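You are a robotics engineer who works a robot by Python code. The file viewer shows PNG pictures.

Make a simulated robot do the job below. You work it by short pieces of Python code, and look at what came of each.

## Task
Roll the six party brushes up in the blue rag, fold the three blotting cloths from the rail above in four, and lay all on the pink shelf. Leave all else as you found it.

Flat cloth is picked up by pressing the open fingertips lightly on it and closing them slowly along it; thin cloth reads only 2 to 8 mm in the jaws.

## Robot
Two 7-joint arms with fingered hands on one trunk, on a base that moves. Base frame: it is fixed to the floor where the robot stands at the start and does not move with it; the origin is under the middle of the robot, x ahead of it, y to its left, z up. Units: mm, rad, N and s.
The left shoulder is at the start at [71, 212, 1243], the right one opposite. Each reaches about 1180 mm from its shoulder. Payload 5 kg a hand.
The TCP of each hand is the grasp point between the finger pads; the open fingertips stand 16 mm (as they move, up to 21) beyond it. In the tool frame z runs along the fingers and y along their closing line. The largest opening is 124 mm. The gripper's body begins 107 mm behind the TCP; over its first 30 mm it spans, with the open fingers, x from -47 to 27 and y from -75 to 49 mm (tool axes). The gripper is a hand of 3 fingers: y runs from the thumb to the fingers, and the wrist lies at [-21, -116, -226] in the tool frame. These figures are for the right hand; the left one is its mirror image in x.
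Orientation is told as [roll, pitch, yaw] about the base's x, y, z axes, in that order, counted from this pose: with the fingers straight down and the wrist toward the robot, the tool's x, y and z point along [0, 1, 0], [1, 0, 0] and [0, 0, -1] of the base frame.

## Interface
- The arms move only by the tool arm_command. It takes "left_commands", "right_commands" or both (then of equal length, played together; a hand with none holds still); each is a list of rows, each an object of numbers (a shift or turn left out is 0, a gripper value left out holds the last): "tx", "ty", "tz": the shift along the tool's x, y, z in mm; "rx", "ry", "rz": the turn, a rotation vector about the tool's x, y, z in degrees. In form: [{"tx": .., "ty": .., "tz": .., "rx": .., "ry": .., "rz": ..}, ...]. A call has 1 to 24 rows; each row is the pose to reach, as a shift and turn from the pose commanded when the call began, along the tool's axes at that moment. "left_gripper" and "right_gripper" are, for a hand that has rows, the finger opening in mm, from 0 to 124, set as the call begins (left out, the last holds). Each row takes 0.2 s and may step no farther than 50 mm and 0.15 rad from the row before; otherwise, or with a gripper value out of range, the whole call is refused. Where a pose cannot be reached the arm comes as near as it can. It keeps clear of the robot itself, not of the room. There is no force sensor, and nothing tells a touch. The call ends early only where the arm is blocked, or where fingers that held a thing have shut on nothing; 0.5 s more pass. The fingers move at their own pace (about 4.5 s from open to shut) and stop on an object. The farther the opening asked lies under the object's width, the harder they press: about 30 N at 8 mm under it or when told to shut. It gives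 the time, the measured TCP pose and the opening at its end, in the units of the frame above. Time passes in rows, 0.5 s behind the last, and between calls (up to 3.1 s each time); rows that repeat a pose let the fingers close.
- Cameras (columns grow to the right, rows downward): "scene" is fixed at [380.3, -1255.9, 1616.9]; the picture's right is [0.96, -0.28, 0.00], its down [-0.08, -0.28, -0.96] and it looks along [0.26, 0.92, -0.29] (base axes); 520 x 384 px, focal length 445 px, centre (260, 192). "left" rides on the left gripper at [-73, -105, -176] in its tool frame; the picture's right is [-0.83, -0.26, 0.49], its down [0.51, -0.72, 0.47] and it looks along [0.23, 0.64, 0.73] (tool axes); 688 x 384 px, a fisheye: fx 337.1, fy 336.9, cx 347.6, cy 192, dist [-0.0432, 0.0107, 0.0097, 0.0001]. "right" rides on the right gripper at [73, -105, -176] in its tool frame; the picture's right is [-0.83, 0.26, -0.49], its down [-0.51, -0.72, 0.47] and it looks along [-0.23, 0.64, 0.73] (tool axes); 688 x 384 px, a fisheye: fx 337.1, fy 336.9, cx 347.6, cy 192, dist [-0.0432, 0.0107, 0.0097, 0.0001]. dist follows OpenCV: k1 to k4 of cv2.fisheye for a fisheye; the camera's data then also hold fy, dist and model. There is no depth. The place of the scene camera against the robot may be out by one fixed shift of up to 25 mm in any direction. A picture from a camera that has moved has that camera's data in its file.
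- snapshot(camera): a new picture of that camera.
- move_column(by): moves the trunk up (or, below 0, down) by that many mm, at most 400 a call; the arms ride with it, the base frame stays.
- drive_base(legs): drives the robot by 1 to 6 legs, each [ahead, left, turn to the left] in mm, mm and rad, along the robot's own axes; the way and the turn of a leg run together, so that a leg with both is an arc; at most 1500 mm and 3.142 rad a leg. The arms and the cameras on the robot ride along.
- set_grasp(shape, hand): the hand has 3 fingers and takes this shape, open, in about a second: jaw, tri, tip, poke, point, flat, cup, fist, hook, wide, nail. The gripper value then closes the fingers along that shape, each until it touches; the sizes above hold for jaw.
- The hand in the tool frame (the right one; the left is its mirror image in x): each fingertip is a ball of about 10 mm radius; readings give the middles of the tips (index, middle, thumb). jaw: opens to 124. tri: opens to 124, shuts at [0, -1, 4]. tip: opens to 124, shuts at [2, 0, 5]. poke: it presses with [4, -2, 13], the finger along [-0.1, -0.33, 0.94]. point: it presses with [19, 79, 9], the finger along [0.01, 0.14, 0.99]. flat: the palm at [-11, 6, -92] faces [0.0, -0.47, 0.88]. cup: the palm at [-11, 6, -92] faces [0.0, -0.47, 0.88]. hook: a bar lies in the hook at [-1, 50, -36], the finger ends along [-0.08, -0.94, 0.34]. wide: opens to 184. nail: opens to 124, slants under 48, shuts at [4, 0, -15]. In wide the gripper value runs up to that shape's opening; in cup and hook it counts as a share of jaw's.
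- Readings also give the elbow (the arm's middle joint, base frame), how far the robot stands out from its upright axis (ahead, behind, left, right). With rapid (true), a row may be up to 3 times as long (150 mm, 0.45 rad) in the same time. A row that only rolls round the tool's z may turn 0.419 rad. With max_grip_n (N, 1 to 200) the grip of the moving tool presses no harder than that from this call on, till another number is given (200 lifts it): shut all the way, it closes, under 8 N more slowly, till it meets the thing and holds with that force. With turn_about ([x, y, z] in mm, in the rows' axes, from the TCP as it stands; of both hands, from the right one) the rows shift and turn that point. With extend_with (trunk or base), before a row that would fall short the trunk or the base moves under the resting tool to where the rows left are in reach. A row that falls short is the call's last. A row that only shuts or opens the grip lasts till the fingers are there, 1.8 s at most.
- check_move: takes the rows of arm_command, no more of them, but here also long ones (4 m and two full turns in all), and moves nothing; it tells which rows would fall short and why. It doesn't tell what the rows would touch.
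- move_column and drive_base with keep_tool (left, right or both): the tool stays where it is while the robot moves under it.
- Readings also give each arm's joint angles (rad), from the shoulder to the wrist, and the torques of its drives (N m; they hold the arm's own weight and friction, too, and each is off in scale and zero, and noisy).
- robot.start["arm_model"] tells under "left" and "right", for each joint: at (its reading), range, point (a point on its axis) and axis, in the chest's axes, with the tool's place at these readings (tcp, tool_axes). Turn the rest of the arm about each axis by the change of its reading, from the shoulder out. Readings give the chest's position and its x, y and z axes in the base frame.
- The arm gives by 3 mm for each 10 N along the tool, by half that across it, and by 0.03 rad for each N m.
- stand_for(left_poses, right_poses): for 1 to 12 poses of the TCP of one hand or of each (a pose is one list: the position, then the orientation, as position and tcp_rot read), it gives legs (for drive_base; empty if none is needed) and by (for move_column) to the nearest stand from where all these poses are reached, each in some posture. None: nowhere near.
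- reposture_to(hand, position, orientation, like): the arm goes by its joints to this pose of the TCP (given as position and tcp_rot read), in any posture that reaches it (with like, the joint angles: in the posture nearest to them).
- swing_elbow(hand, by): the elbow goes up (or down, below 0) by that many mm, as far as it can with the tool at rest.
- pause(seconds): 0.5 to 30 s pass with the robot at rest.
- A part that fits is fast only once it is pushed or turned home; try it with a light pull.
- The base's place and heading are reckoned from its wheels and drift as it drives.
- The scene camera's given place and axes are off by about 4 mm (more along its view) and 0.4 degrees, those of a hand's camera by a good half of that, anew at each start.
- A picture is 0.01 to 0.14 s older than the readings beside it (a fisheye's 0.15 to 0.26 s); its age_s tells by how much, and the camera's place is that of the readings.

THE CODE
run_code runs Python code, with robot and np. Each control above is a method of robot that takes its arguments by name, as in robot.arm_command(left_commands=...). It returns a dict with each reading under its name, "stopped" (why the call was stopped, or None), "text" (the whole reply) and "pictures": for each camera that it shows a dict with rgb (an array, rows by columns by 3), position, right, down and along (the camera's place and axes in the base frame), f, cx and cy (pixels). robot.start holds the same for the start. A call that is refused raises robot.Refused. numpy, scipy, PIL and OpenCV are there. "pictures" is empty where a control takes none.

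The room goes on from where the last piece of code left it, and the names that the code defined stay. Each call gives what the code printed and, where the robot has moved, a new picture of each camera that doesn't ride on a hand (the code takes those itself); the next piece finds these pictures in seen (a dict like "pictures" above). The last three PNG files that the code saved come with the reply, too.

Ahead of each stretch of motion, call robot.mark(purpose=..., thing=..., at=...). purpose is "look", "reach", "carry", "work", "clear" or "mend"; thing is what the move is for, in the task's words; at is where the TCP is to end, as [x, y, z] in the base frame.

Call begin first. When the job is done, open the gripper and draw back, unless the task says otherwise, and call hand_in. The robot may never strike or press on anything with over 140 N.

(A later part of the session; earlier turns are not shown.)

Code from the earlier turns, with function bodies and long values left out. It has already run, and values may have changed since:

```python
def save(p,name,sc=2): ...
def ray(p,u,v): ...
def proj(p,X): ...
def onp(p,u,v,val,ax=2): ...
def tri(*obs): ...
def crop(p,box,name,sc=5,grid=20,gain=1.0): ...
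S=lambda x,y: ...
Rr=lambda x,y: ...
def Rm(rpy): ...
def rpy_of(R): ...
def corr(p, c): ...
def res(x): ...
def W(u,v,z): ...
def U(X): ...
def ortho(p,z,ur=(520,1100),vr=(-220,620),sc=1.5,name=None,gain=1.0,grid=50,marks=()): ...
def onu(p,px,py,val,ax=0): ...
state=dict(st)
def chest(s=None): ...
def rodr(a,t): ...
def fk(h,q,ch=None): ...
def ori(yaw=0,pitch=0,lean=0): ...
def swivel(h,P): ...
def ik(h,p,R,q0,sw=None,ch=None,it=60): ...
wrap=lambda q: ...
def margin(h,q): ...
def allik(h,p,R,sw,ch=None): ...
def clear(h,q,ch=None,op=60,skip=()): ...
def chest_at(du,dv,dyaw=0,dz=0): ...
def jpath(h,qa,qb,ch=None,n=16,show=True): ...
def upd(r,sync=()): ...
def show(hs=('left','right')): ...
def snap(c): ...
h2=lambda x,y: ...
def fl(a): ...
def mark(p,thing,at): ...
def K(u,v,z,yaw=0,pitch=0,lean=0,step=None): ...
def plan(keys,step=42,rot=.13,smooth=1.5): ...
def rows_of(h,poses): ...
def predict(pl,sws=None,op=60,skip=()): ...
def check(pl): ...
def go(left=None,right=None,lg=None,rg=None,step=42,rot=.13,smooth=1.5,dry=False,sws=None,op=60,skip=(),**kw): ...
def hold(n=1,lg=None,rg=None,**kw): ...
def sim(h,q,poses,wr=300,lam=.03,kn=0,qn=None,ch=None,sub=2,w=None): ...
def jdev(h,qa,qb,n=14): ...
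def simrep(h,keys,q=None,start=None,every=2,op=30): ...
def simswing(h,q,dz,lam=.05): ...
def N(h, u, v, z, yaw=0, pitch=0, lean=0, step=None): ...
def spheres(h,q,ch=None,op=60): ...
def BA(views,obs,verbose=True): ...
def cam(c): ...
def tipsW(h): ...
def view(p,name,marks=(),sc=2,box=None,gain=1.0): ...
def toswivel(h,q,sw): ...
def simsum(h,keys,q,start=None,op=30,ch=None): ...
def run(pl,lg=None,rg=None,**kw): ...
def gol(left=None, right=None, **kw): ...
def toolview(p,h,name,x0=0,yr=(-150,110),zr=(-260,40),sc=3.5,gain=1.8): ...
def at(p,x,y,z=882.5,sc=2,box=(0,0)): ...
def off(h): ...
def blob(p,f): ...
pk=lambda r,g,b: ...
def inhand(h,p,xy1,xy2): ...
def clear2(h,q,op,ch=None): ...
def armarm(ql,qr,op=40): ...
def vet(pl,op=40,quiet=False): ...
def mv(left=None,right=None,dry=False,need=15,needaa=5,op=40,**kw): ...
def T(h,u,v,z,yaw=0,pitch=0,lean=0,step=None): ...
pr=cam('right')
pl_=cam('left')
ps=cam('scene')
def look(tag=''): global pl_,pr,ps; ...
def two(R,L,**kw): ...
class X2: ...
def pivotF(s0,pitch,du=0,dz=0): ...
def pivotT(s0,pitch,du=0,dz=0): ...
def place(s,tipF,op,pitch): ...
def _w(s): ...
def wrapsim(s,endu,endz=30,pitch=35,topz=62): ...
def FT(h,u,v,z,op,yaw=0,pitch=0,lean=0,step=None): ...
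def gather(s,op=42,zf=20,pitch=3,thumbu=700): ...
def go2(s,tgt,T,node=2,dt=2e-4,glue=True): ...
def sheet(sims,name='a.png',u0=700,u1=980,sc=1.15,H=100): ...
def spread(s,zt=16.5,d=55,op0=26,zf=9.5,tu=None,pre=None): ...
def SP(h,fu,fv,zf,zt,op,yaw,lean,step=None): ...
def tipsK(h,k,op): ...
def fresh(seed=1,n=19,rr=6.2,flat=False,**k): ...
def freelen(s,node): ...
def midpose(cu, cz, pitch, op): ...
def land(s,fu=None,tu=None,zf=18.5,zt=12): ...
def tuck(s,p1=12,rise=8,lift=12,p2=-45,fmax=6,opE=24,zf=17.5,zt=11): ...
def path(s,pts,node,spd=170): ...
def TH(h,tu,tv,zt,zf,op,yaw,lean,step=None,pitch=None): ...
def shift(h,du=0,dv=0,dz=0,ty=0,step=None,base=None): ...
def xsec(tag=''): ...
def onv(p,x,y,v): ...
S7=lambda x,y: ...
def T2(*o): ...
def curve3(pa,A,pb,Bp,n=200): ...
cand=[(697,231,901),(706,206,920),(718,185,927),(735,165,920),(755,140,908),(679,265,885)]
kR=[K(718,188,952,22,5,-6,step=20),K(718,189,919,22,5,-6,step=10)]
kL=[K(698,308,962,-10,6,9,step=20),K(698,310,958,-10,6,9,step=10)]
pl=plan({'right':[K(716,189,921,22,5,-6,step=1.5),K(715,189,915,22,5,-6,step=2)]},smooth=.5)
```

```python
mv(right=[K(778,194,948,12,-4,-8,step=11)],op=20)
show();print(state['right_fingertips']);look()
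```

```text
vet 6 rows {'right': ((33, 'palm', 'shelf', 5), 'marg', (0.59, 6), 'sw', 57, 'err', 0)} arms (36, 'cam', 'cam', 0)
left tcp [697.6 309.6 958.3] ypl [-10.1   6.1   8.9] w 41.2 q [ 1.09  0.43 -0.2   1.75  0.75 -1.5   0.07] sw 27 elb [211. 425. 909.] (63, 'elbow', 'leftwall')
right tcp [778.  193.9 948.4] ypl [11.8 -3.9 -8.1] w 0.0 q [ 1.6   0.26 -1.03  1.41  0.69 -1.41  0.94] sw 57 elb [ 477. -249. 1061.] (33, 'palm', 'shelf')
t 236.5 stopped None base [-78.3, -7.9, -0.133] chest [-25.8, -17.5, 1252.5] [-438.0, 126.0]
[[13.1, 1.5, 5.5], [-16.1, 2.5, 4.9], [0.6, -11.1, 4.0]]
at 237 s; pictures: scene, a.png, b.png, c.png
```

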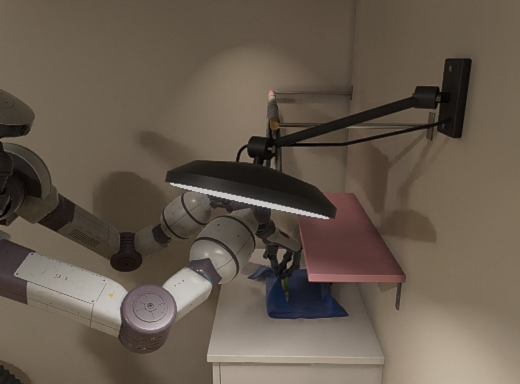

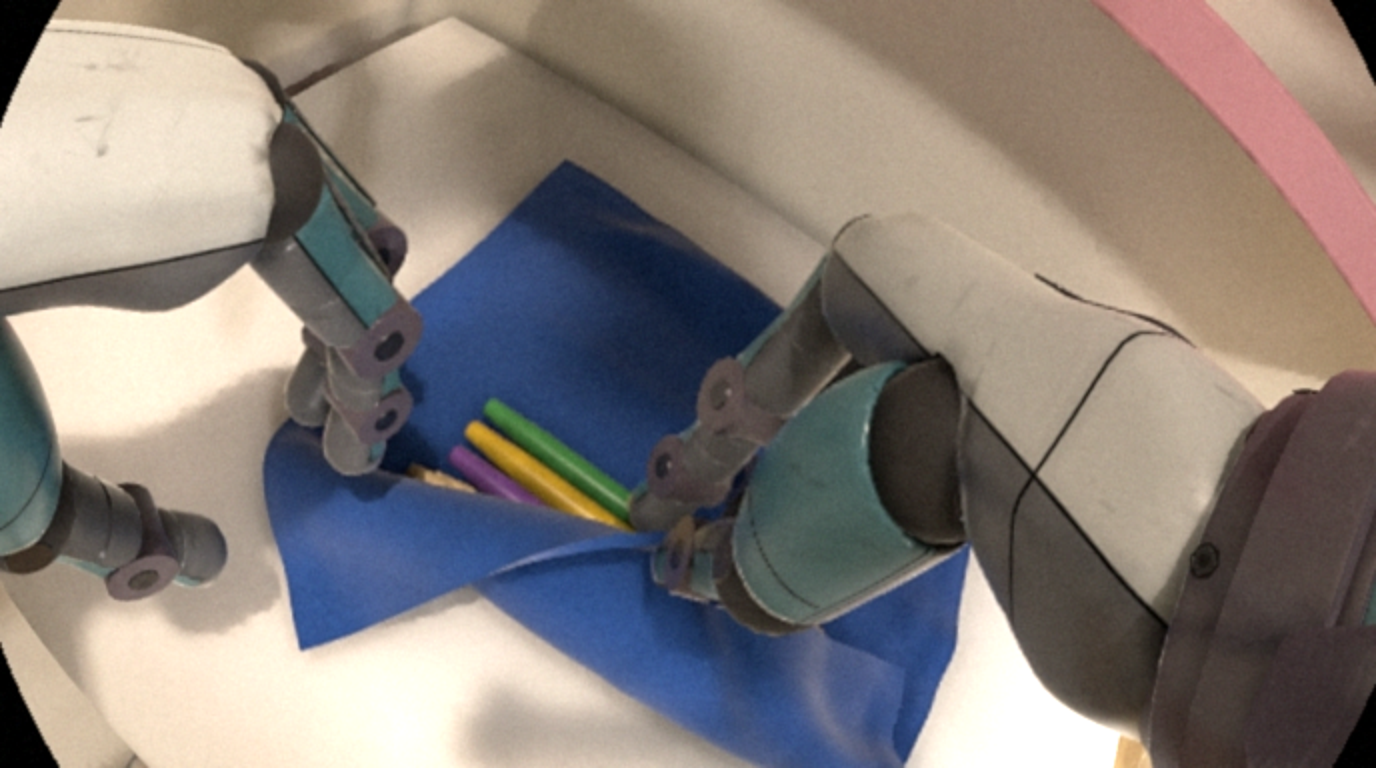

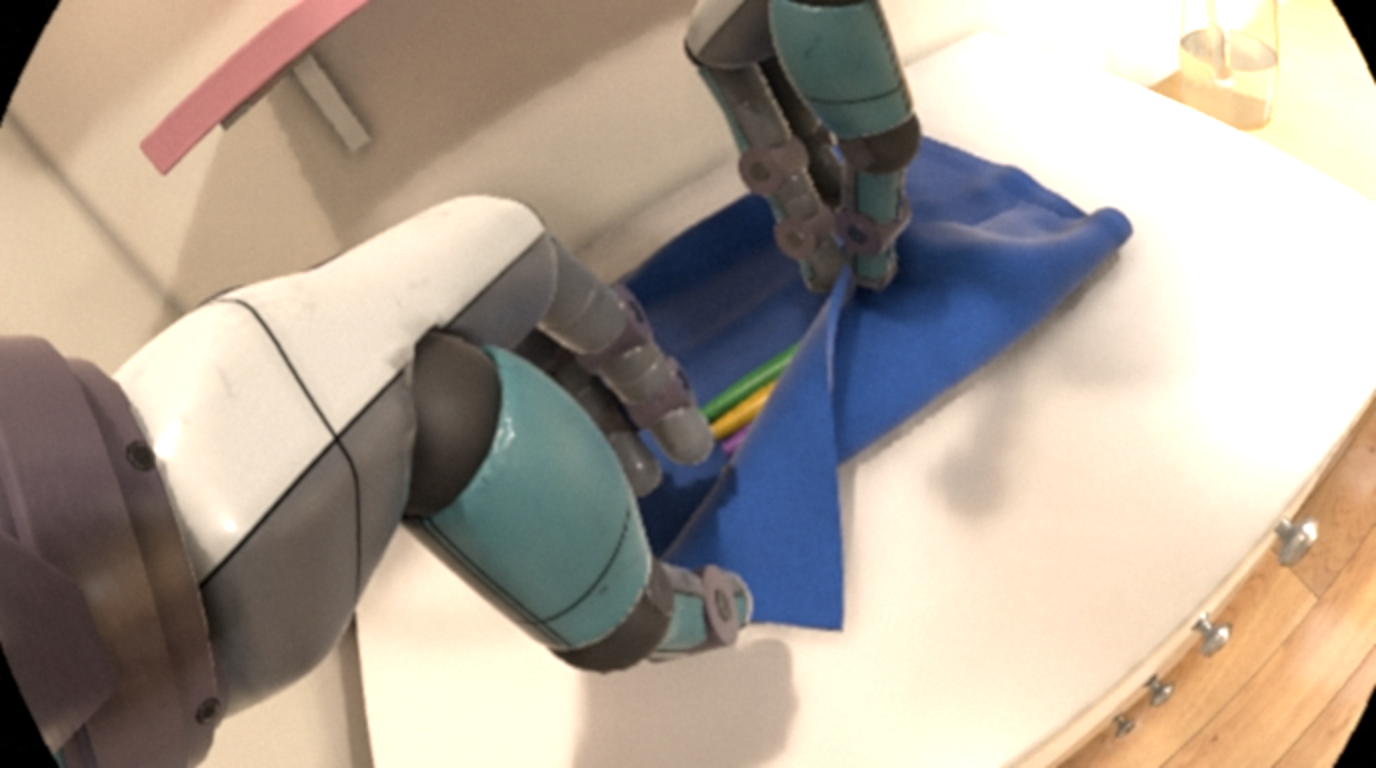

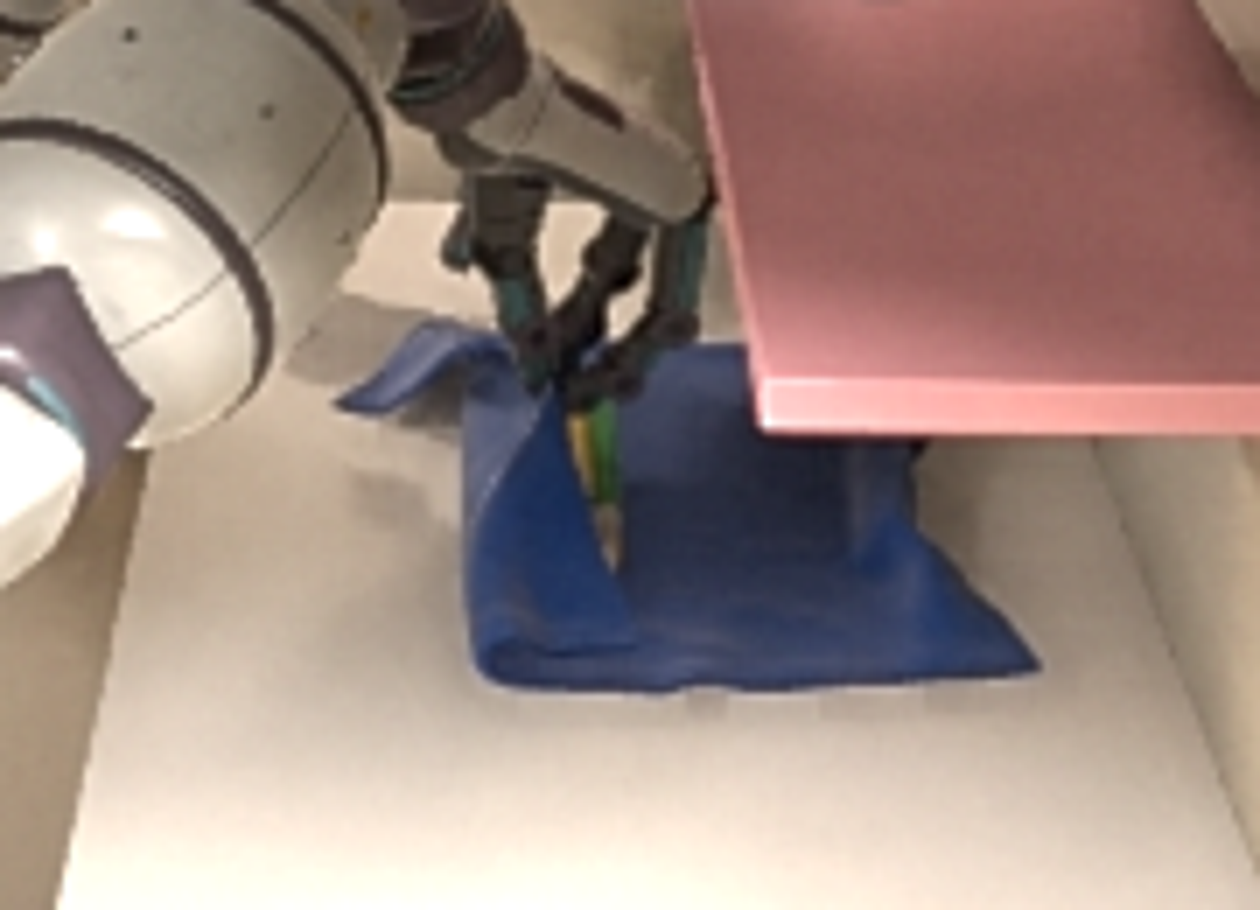

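```python
print('corner',T2((pr,*h2(302,649)),(pl_,*h2(841,628))),T2((pr,*h2(302,649)),(ps,*S7(337,402))),T2((pl_,*h2(841,628)),(ps,*S7(337,402))))
EL=[(841,628),(840,550),(838,470),(832,400),(830,340),(845,285)]
E=curve3(pr,[(350,633),(400,612),(450,593),(500,573),(560,552)],pl_,EL)
for xy in [(290,600),(275,540),(265,480),(275,440),(295,420)]: print(xy,[at(pr,*xy,z) for z in (885,900,915)])
view(ps,'c.png',sc=16,box=(240,255,305,322),gain=2.2)
```

```text
corner (array([670., 286., 876.]), [1.0, 1.0]) (array([670., 283., 881.]), [0.7, 0.7]) (array([670., 287., 879.]), [0.9, 0.9])
(350, 633) [ 684.  248. 1009.] 0.0
(400, 612) [695. 244. 997.] 0.0
(450, 593) [708. 240. 984.] 0.0
(500, 573) [723. 234. 969.] 0.0
(560, 552) [745. 225. 950.] 0.0
(290, 600) [array([681. , 298.3, 885. ]), array([681. , 293.8, 900. ]), array([681. , 289.3, 915. ])]
(275, 540) [array([694.7, 318.6, 885. ]), array([693.9, 313. , 900. ]), array([693.1, 307.3, 915. ])]
(265, 480) [array([709.9, 339.2, 885. ]), array([708.2, 332.3, 900. ]), array([706.5, 325.5, 915. ])]
(275, 440) [array([725.3, 348.4, 885. ]), array([722.7, 341. , 900. ]), array([720.1, 333.6, 915. ])]
(295, 420) [array([737.8, 348.1, 885. ]), array([734.4, 340.8, 900. ]), array([731.1, 333.4, 915. ])]
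at 237 s; pictures: c.png
```

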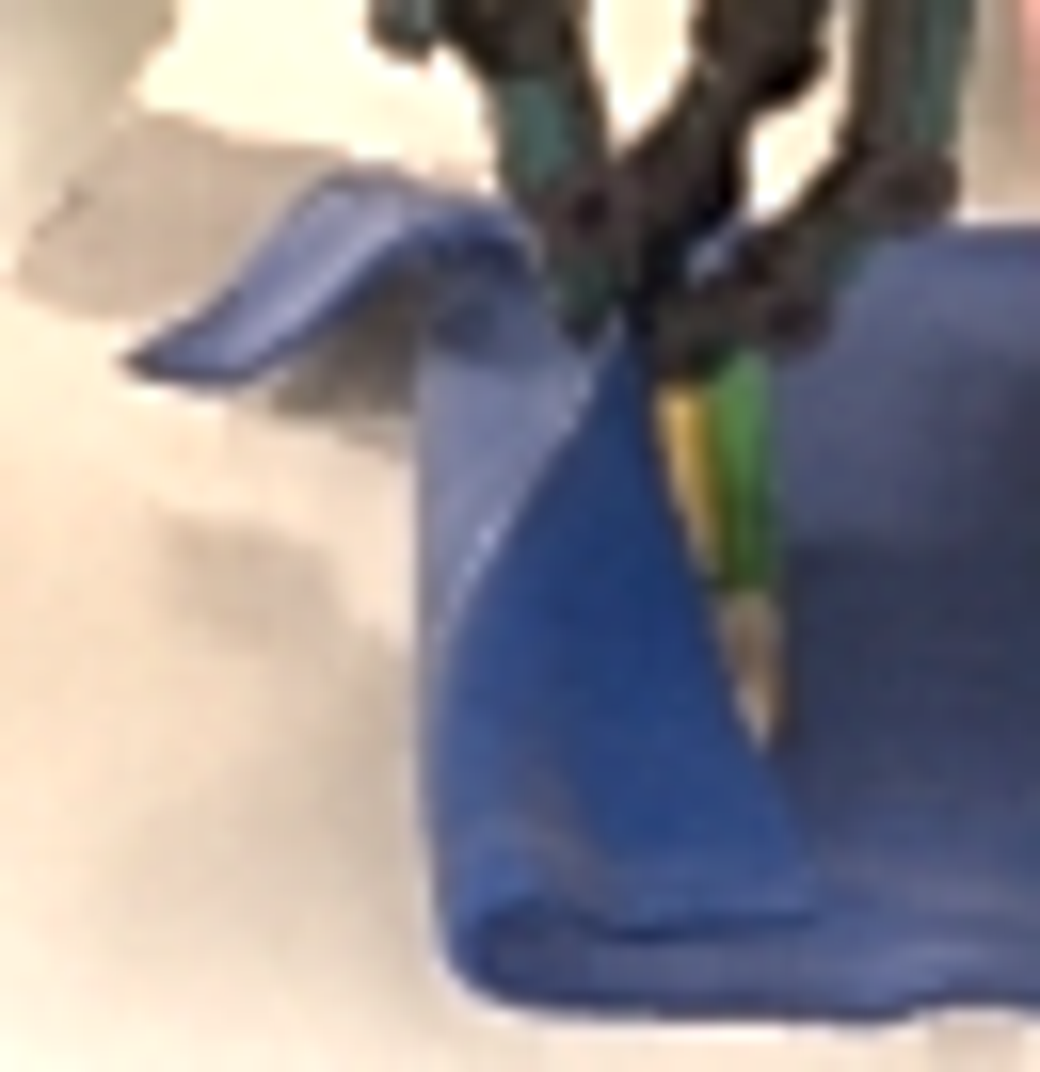

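```python
ER=np.array([(302,649),(350,633),(400,612),(450,593),(500,573),(560,552),(620,540)],float);t=np.linspace(0,6,200);ERd=np.c_[np.interp(t,range(7),ER[:,0]),np.interp(t,range(7),ER[:,1])]
for xy in [(230,385),(290,350),(340,305),(385,270),(430,250),(480,248)]:
    a=(240+xy[0]/16-.5,255+xy[1]/16-.5);r=min((tri((ps,*a),(pr,*h2(*b))) for b in ERd),key=lambda z:sum(z[1]));print(xy,U(r[0]).round(0),r[1])
kL=[TH('left',660,262,935,0,44,10,8,pitch=24,step=18),TH('left',680,250,893,0,44,14,8,pitch=30,step=14),TH('left',712,260,891,0,44,14,8,pitch=30,step=9)]
for k in kL: print(U(k[0]).round(0),tipsK('left',k,44).tolist())
pl,Q=mv(left=kL,dry=True,op=44)
```

```text
(230, 385) [692. 270. 883.] [0.1, 0.1]
(290, 350) [705. 260. 896.] [0.0, 0.0]
(340, 305) [716. 251. 911.] [0.0, 0.0]
(385, 270) [725. 243. 923.] [0.1, 0.1]
(430, 250) [734. 236. 931.] [0.0, 0.0]
(480, 248) [745. 229. 936.] [0.0, 0.0]
[688. 267. 951.] [[719.1, 263.6, 960.0], [716.5, 287.7, 956.9], [660.0, 262.0, 935.0]]
[706. 257. 912.] [[736.0, 255.0, 923.9], [732.0, 279.0, 921.1], [680.0, 250.0, 893.0]]
[738. 267. 910.] [[768.0, 265.0, 921.9], [764.0, 289.0, 919.1], [712.0, 260.0, 891.0]]
 vet 13 rows {'left': ((66, 'elbow', 'leftwall', 0), 'marg', (0.5, 4), 'sw', 19, 'err', 0)} arms (44, 'palm', 'cam', 3)
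 check: every row is in reach
left fingertips at the last pose, as now bent (base frame): [[811.0, 27.0, 921.0], [814.0, 50.0, 919.0], [758.0, 38.0, 892.0]]
at 237 s; pictures: scene
```

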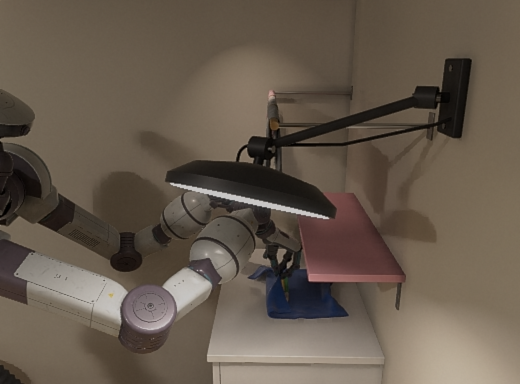

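```python
for yw in (-55,-70,-85):
  for ln in (0,-8):
    kL=[K(690,296,945,yw,2,ln,step=20),K(691,288,895,yw,2,ln,step=12)]
    print(yw,ln,tipsK('left',kL[-1],56).tolist())
    p_=plan({'left':kL+[K(720,300,945,yw*.7,0,4),K(795,322,935,-25,0,6)]});w,aa,Q=vet(p_,56);print(Q['left'][10].round(2),Q['left'][-1].round(2))
```

```text
-55 0 [[705.5, 252.4, 891.0], [725.7, 266.3, 891.0], [669.1, 319.3, 890.6]]
 vet 16 rows {'left': ((41, 'palm', 'shelf', 15), 'marg', (0.4, 6), 'sw', 28, 'err', 0)} arms (42, 'cam', 'cam', 15)
[ 1.19  0.45 -0.33  1.51  1.11 -1.56 -0.68] [ 1.35  0.37 -0.33  1.27  0.87 -1.46 -0.3 ]
-55 -8 [[706.2, 252.9, 889.9], [726.1, 266.7, 893.3], [669.5, 319.5, 890.6]]
 vet 17 rows {'left': ((36, 'elbow', 'leftwall', 6), 'marg', (0.45, 6), 'sw', 28, 'err', 0)} arms (39, 'palm', 'cam', 6)
[ 1.15  0.49 -0.35  1.61  1.05 -1.48 -0.71] [ 1.35  0.37 -0.34  1.27  0.87 -1.46 -0.3 ]
-70 0 [[695.8, 249.9, 891.0], [718.9, 258.1, 891.0], [677.9, 323.9, 890.6]]
 vet 20 rows {'left': ((41, 'palm', 'shelf', 18), 'marg', (0.31, 6), 'sw', 29, 'err', 0)} arms (42, 'cam', 'cam', 19)
[ 1.27  0.45 -0.36  1.41  1.25 -1.68 -0.93] [ 1.36  0.37 -0.34  1.27  0.88 -1.46 -0.3 ]
-70 -8 [[696.6, 250.1, 889.9], [719.4, 258.4, 893.3], [678.4, 324.0, 890.6]]
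 vet 21 rows {'left': ((38, 'elbow', 'leftwall', 7), 'marg', (0.4, 6), 'sw', 29, 'err', 0)} arms (39, 'palm', 'cam', 8)
[ 1.22  0.48 -0.36  1.52  1.21 -1.59 -0.96] [ 1.36  0.38 -0.35  1.27  0.88 -1.45 -0.29]
-85 0 [[685.8, 249.9, 891.0], [710.2, 251.9, 891.0], [687.7, 326.0, 890.6]]
 vet 24 rows {'left': ((41, 'palm', 'shelf', 22), 'marg', (0.19, 6), 'sw', 29, 'err', 0)} arms (40, 'knuckle', 'thumb', 16)
[ 1.36  0.43 -0.39  1.3   1.34 -1.81 -1.13] [ 1.36  0.38 -0.35  1.27  0.88 -1.46 -0.3 ]
-85 -8 [[686.6, 250.0, 889.9], [710.8, 252.0, 893.3], [688.1, 326.1, 890.6]]
 vet 25 rows {'left': ((41, 'elbow', 'leftwall', 6), 'marg', (0.29, 6), 'sw', 30, 'err', 0)} arms (39, 'knuckle', 'thumb', 17)
[ 1.3   0.47 -0.37  1.42  1.32 -1.71 -1.15] [ 1.36  0.39 -0.36  1.27  0.89 -1.45 -0.29]
at 237 s; pictures: none, as the robot has not moved
```

```python
kL=[K(692,296,948,-72,2,-2,step=20),K(693,289,893.5,-72,2,-2,step=12)]
mark('reach','blue rag',(693,289,894))
mv(left=kL,op=56,lg=56)
show(['left']);print(tipsW('left').round(1));look()
```

```text
vet 15 rows {'left': ((45, 'elbow', 'leftwall', 5), 'marg', (0.31, 6), 'sw', 33, 'err', 0)} arms (41, 'knuckle', 'thumb', 9)
 off left [-0.8 -0.1  2.3]
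left tcp [692.2 288.9 895.8] ypl [-71.9   1.9  -2.3] w 55.3 q [ 1.24  0.45 -0.38  1.41  1.24 -1.64 -1.  ] sw 34 elb [254. 437. 956.] (53, 'elbow', 'leftwall')
t 239.9 stopped None base [-78.3, -7.9, -0.133] chest [-26.3, -17.3, 1252.7] [-438.0, 126.0]
[[696.  251.3 891.2]
 [719.1 258.  893.9]
 [680.6 325.5 891.6]]
at 240 s; pictures: scene, a.png, b.png, c.png
```

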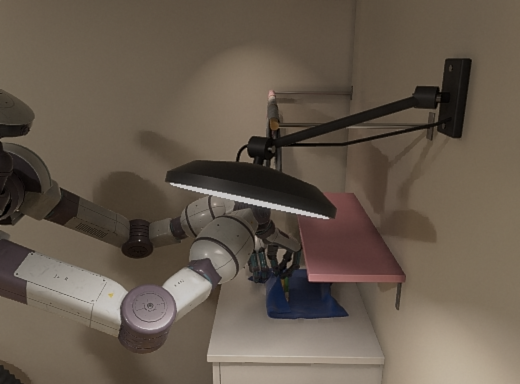

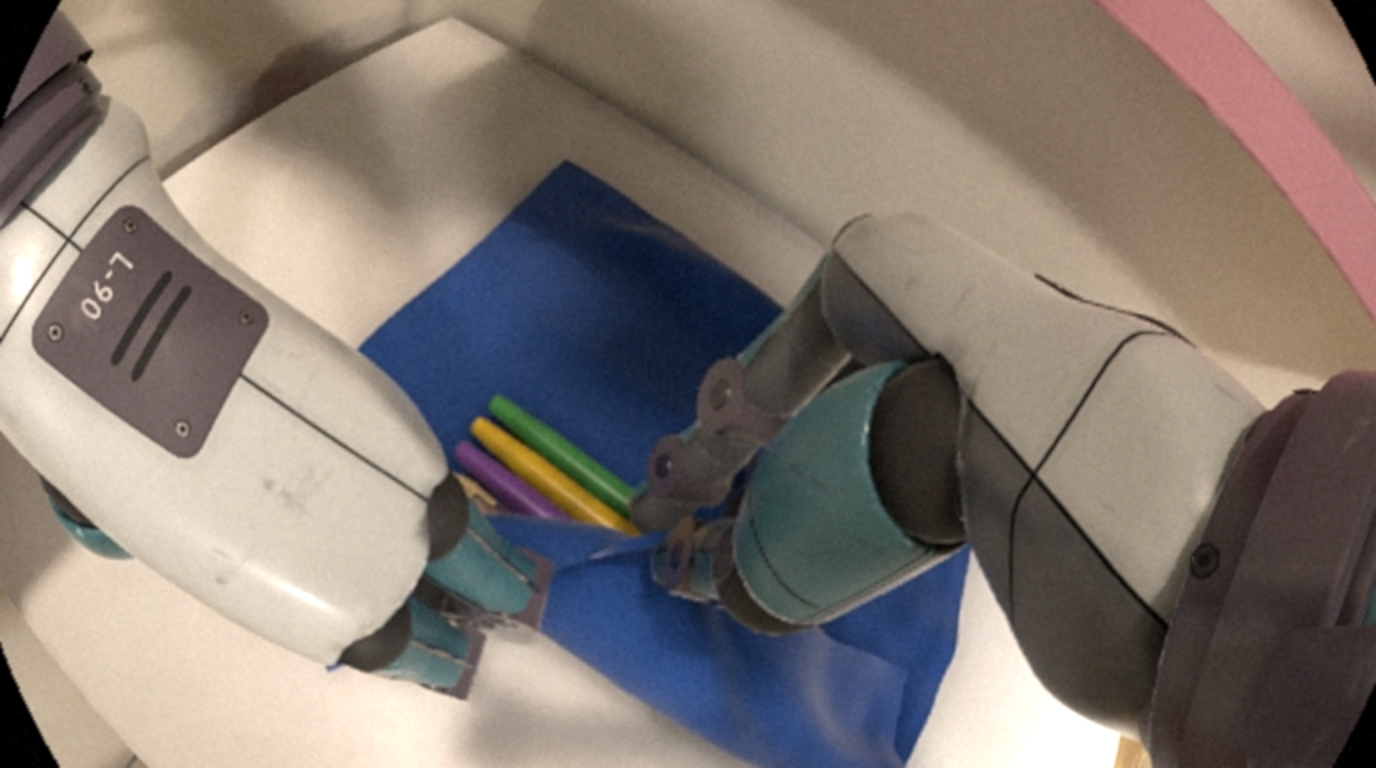

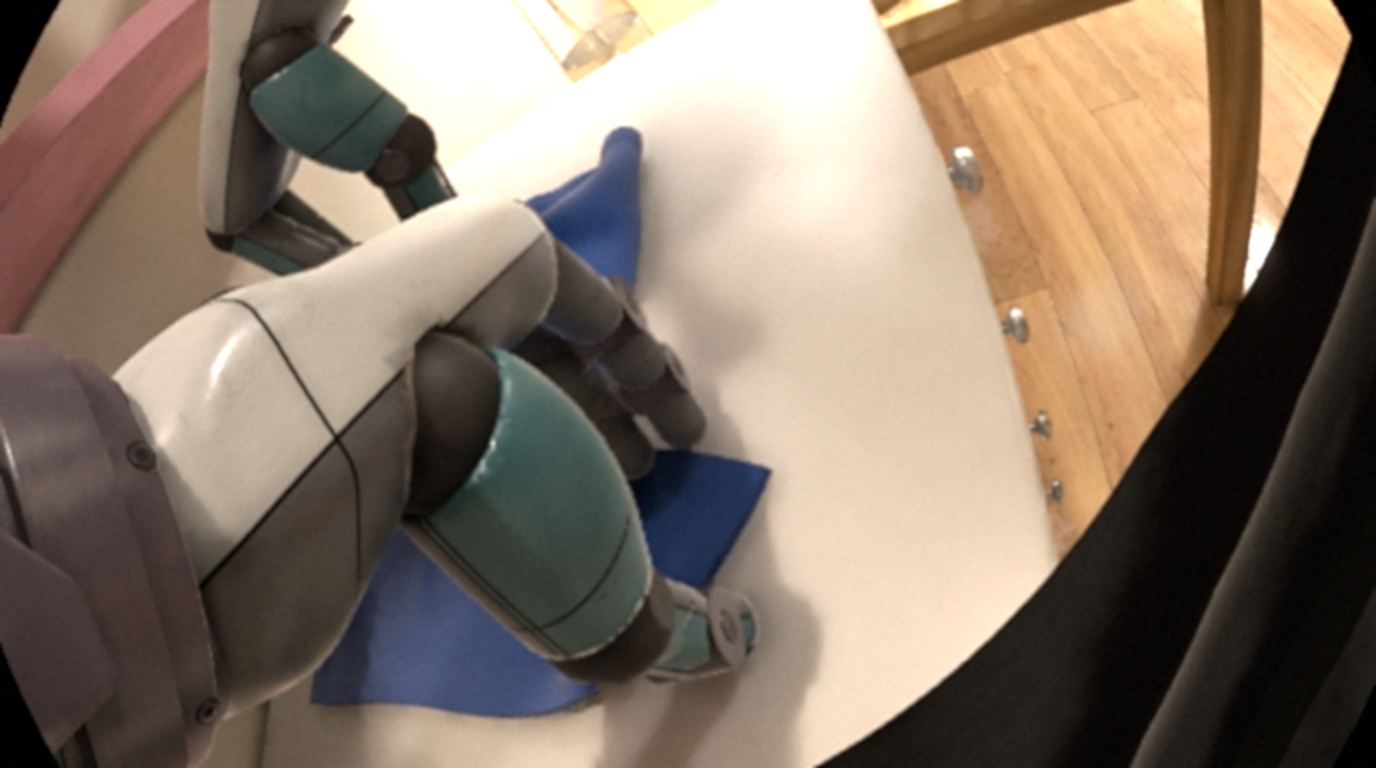

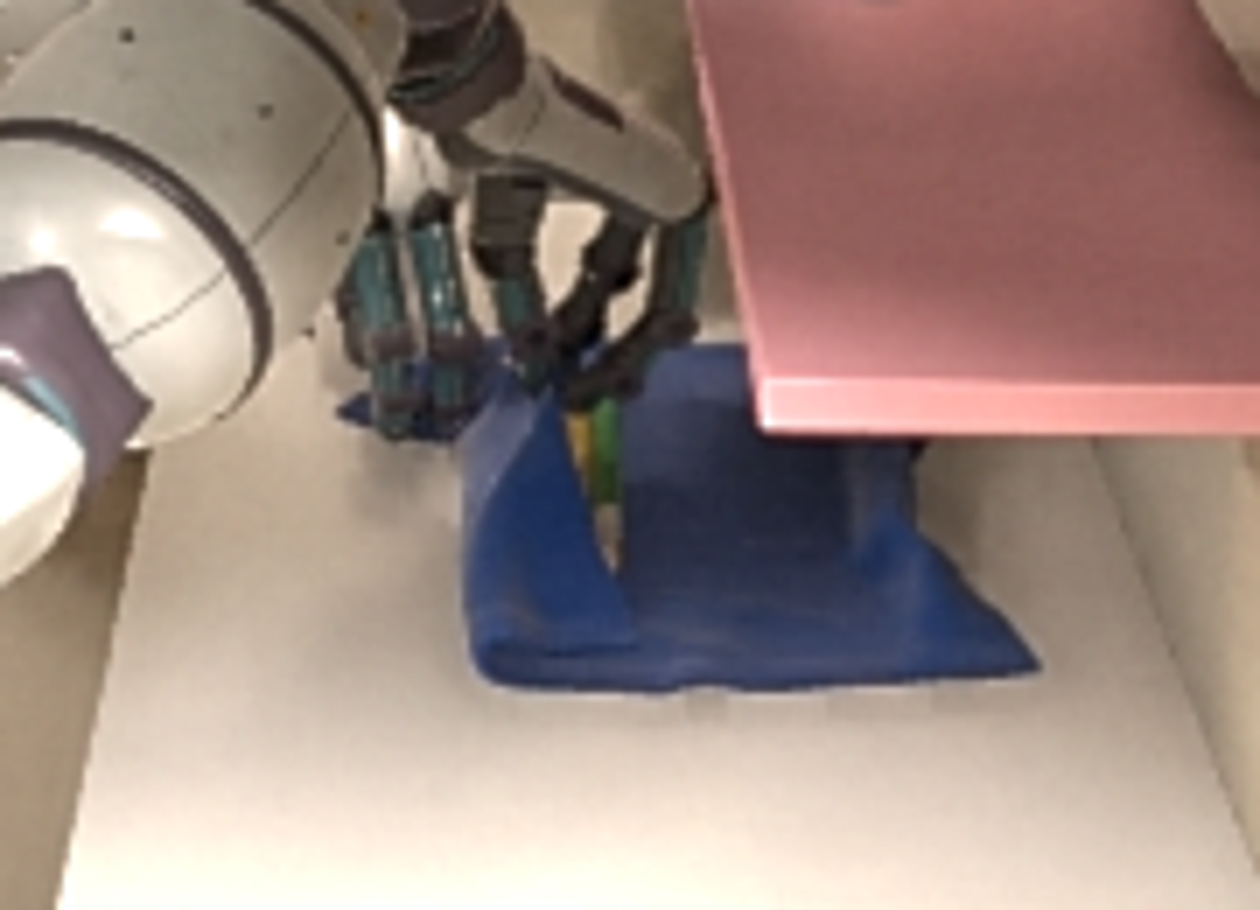

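```python
pl=plan({'left':[shift('left',du=4,ty=8,dz=.5,step=2.6),shift('left',du=5,ty=21,dz=.5,step=2.6)]},smooth=.5)
pl['left']+=[pl['left'][-1]]*4
vet(pl,20);run(pl,lg=0,max_grip_n=20);print(state['left_fingertips'])
mark('work','blue rag',(722,283,935))
mv(left=[K(722,283,935,-60,0,2,step=11)],op=20)
show(['left']);print(state['left_fingertips'],state['right_fingertips']);look()
```

```text
vet 14 rows {'left': ((54, 'elbow', 'leftwall', 0), 'marg', (0.37, 6), 'sw', 33, 'err', 0)} arms (34, 'palm', 'thumb', 9)
 off left [ 0.3 -0.9  2. ]
[[-10.8, 4.1, 5.6], [14.4, 7.1, 4.8], [0.3, -11.4, 3.7]]
 vet 6 rows {'left': ((64, 'elbow', 'leftwall', 0), 'marg', (0.37, 6), 'sw', 32, 'err', 0)} arms (33, 'knuckle', 'thumb', 3)
left tcp [722.1 283.2 934.8] ypl [-59.9  -0.    2.2] w 0.0 q [ 1.33  0.42 -0.39  1.36  1.16 -1.64 -0.76] sw 32 elb [285. 426. 980.] (63, 'elbow', 'leftwall')
t 244.7 stopped None base [-78.3, -7.9, -0.133] chest [-25.7, -17.3, 1252.6] [-438.0, 126.0]
[[-8.1, -0.3, 4.5], [16.4, 7.2, 4.3], [4.4, -2.7, 0.9]] [[13.1, 1.5, 5.5], [-16.1, 2.5, 4.9], [0.6, -11.1, 4.0]]
at 245 s; pictures: scene, a.png, b.png, c.png
```

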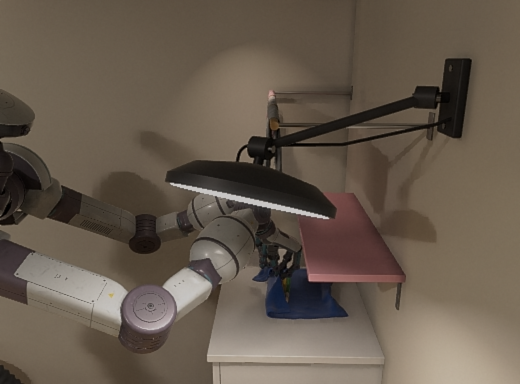

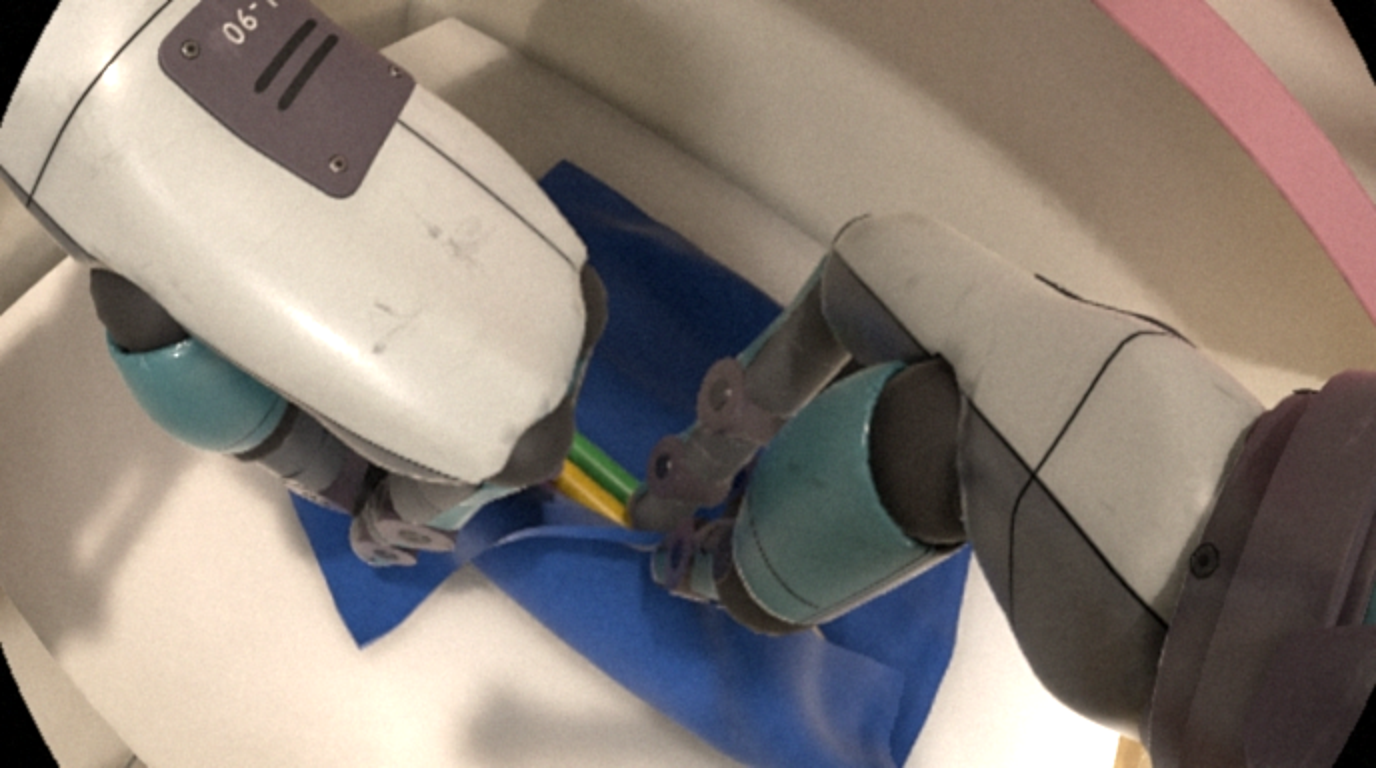

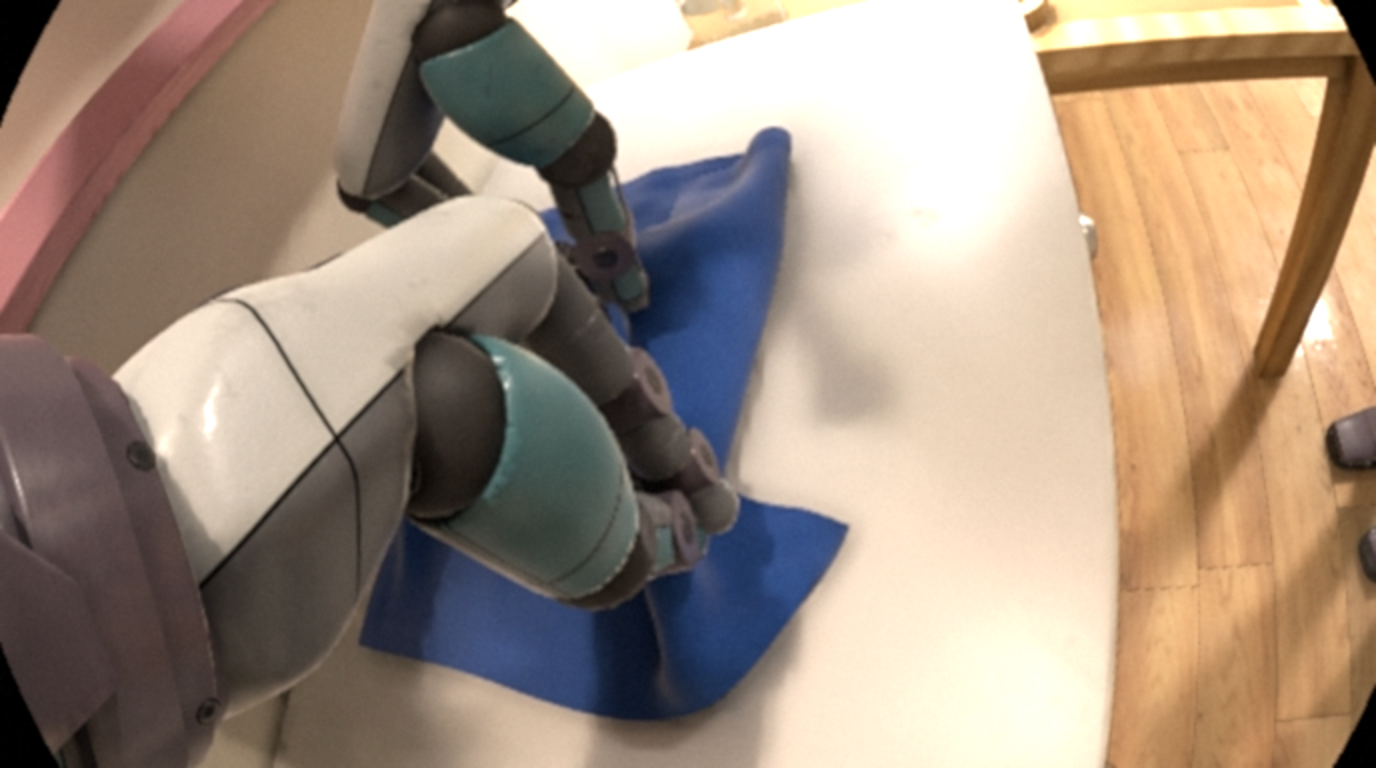

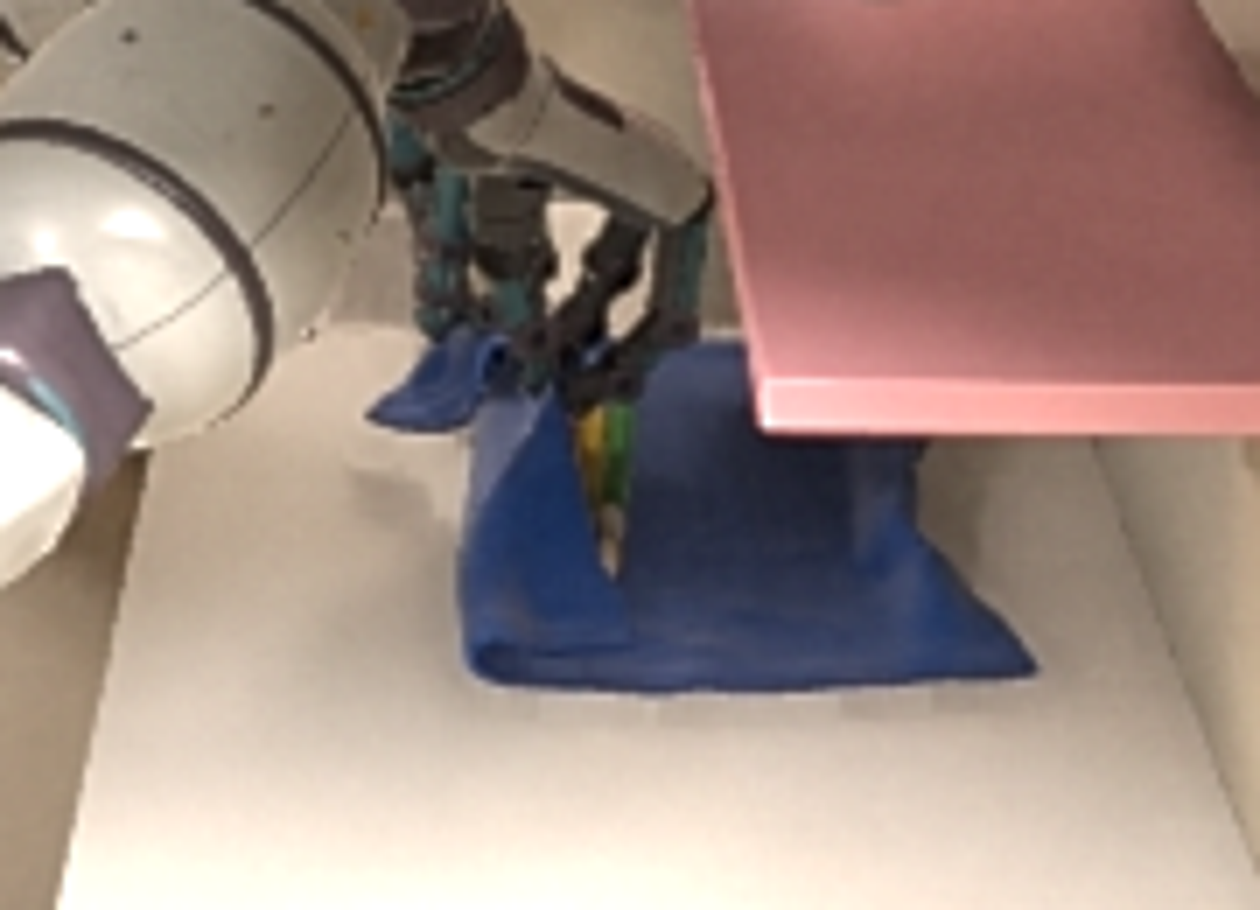

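```python
print('corner',T2((pr,*h2(360,648)),(pl_,*h2(848,526))),T2((pl_,*h2(848,526)),(ps,*S7(367,417))))
for xy in [(820,580),(780,635),(740,682),(690,713),(620,718),(540,698),(450,668),(362,645)]: print(xy,at(pl_,*xy,881),at(pl_,*xy,900))
for xy in [(800,508),(745,497)]: print('front',xy,at(pl_,*xy,881),at(pl_,*xy,900))
for xy in [(735,440),(765,320),(790,170)]: print('fold',xy,at(pl_,*xy,888))
ortho(pl_,881,ur=(590,900),vr=(100,400),sc=3,name='b.png',gain=1.5)
```

```text
corner (array([685., 267., 878.]), [0.1, 0.1]) (array([685., 268., 881.]), [0.8, 0.8])
(820, 580) [692.4 288.7 881. ] [685.7 293.2 900. ]
(780, 635) [704.3 310.9 881. ] [696.6 313.5 900. ]
(740, 682) [716.5 330.7 881. ] [707.8 331.7 900. ]
(690, 713) [734.2 346.1 881. ] [724.  345.9 900. ]
(620, 718) [764.5 354.6 881. ] [751.9 353.7 900. ]
(540, 698) [807.6 355.8 881. ] [791.5 354.8 900. ]
(450, 668) [869.6 356.1 881. ] [848.3 355.  900. ]
(362, 645) [950.6 362.9 881. ] [922.7 361.3 900. ]
front (800, 508) [705.1 260.3 881. ] [697.3 267.1 900. ]
front (745, 497) [729.7 256.1 881. ] [719.9 263.2 900. ]
fold (735, 440) [735.6 233.6 888. ]
fold (765, 320) [732.1 173.6 888. ]
fold (790, 170) [732.9  73.  888. ]
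at 245 s; pictures: b.png
```

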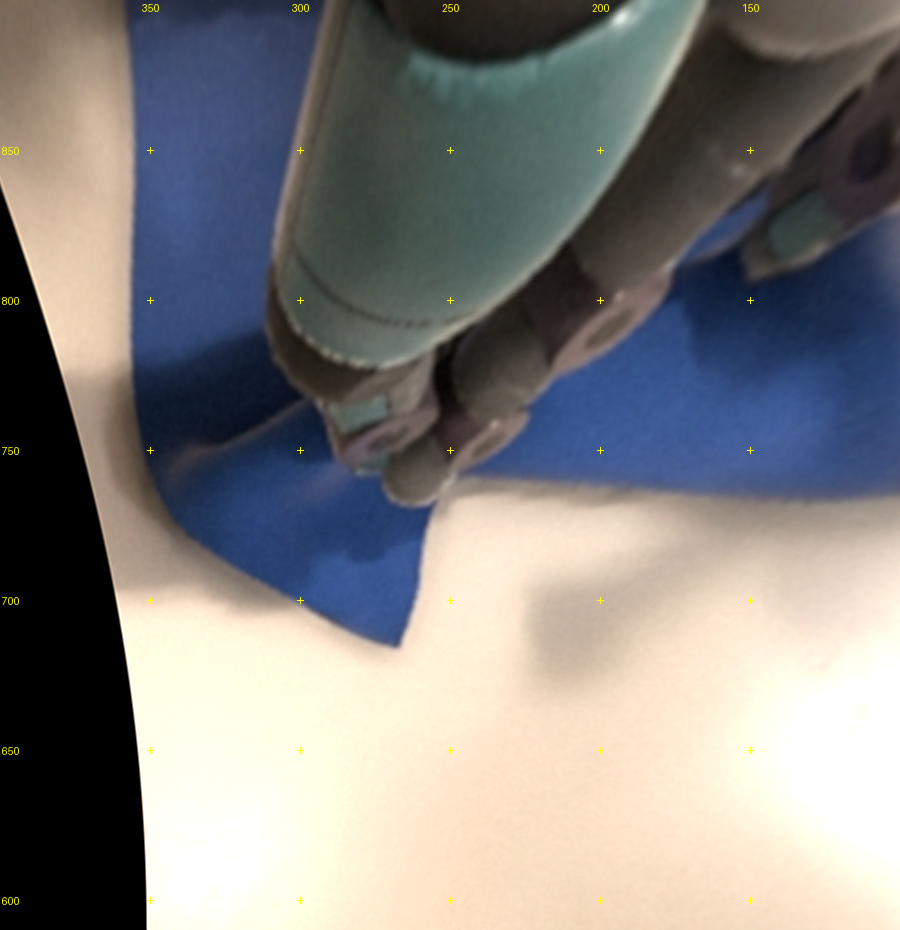

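```python
kL=[TH('left',692,282,925,0,30,-30,2,pitch=22,step=10),TH('left',697,277,891.5,0,46,-18,2,pitch=27,step=9)]
kR=[shift('right'),K(772,194,946,13,-3,-9,step=5)]
mark('mend','blue rag',U(kL[-1][0]))
mv(left=kL,right=kR,op=46,lg=46)
print(tipsW('left').round(1))
kL=[TH('left',672,298,891.5,0,46,-12,2,pitch=20,step=9),TH('left',648,330,891.5,0,46,-6,2,pitch=10,step=9)]
kR=[K(742,197,942,16,0,-10,step=10),K(717,202,930,20,3,-10,step=10)]
mv(left=kL,right=kR,op=46,lg=46)
show();print(tipsW('left').round(1));look()
```

```text
vet 10 rows {'left': ((59, 'elbow', 'leftwall', 1), 'marg', (0.39, 6), 'sw', 21, 'err', 0), 'right': ((33, 'palm', 'shelf', 0), 'marg', (0.59, 6), 'sw', 57, 'err', 0)} arms (32, 'knuckle', 'thumb', 0)
 off left [-0.5 -0.2  2.5]
[[749.5 249.6 921.6]
 [758.3 273.4 922.2]
 [696.2 277.2 893.5]]
 vet 10 rows {'left': ((95, 'body', 'table', 0), 'marg', (0.6, 6), 'sw', 22, 'err', 0), 'right': ((39, 'palm', 'shelf', 0), 'marg', (0.62, 6), 'sw', 58, 'err', 0)} arms (50, 'cam', 'cam', 9)
 off left [-0.1 -0.7  1.9]
left tcp [680.  326.  902.2] ypl [-5.8 10.   2. ] w 46.9 q [ 0.93  0.37 -0.13  1.85  0.52 -1.41  0.02] sw 23 elb [162. 393. 858.] (62, 'thumb', 'table')
right tcp [717.  202.2 929.7] ypl [ 20.    2.7 -10.1] w 0.0 q [ 1.52  0.35 -1.07  1.64  0.63 -1.31  0.95] sw 58 elb [ 457. -294. 1027.] (87, 'palm', 'shelf')
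t 250.3 stopped None base [-78.3, -7.9, -0.133] chest [-25.8, -17.3, 1252.2] [-438.0, 126.0]
[[711.8 313.4 903. ]
 [714.6 338.4 902.8]
 [649.4 328.2 893.7]]
at 250 s; pictures: scene, a.png, b.png, c.png
```

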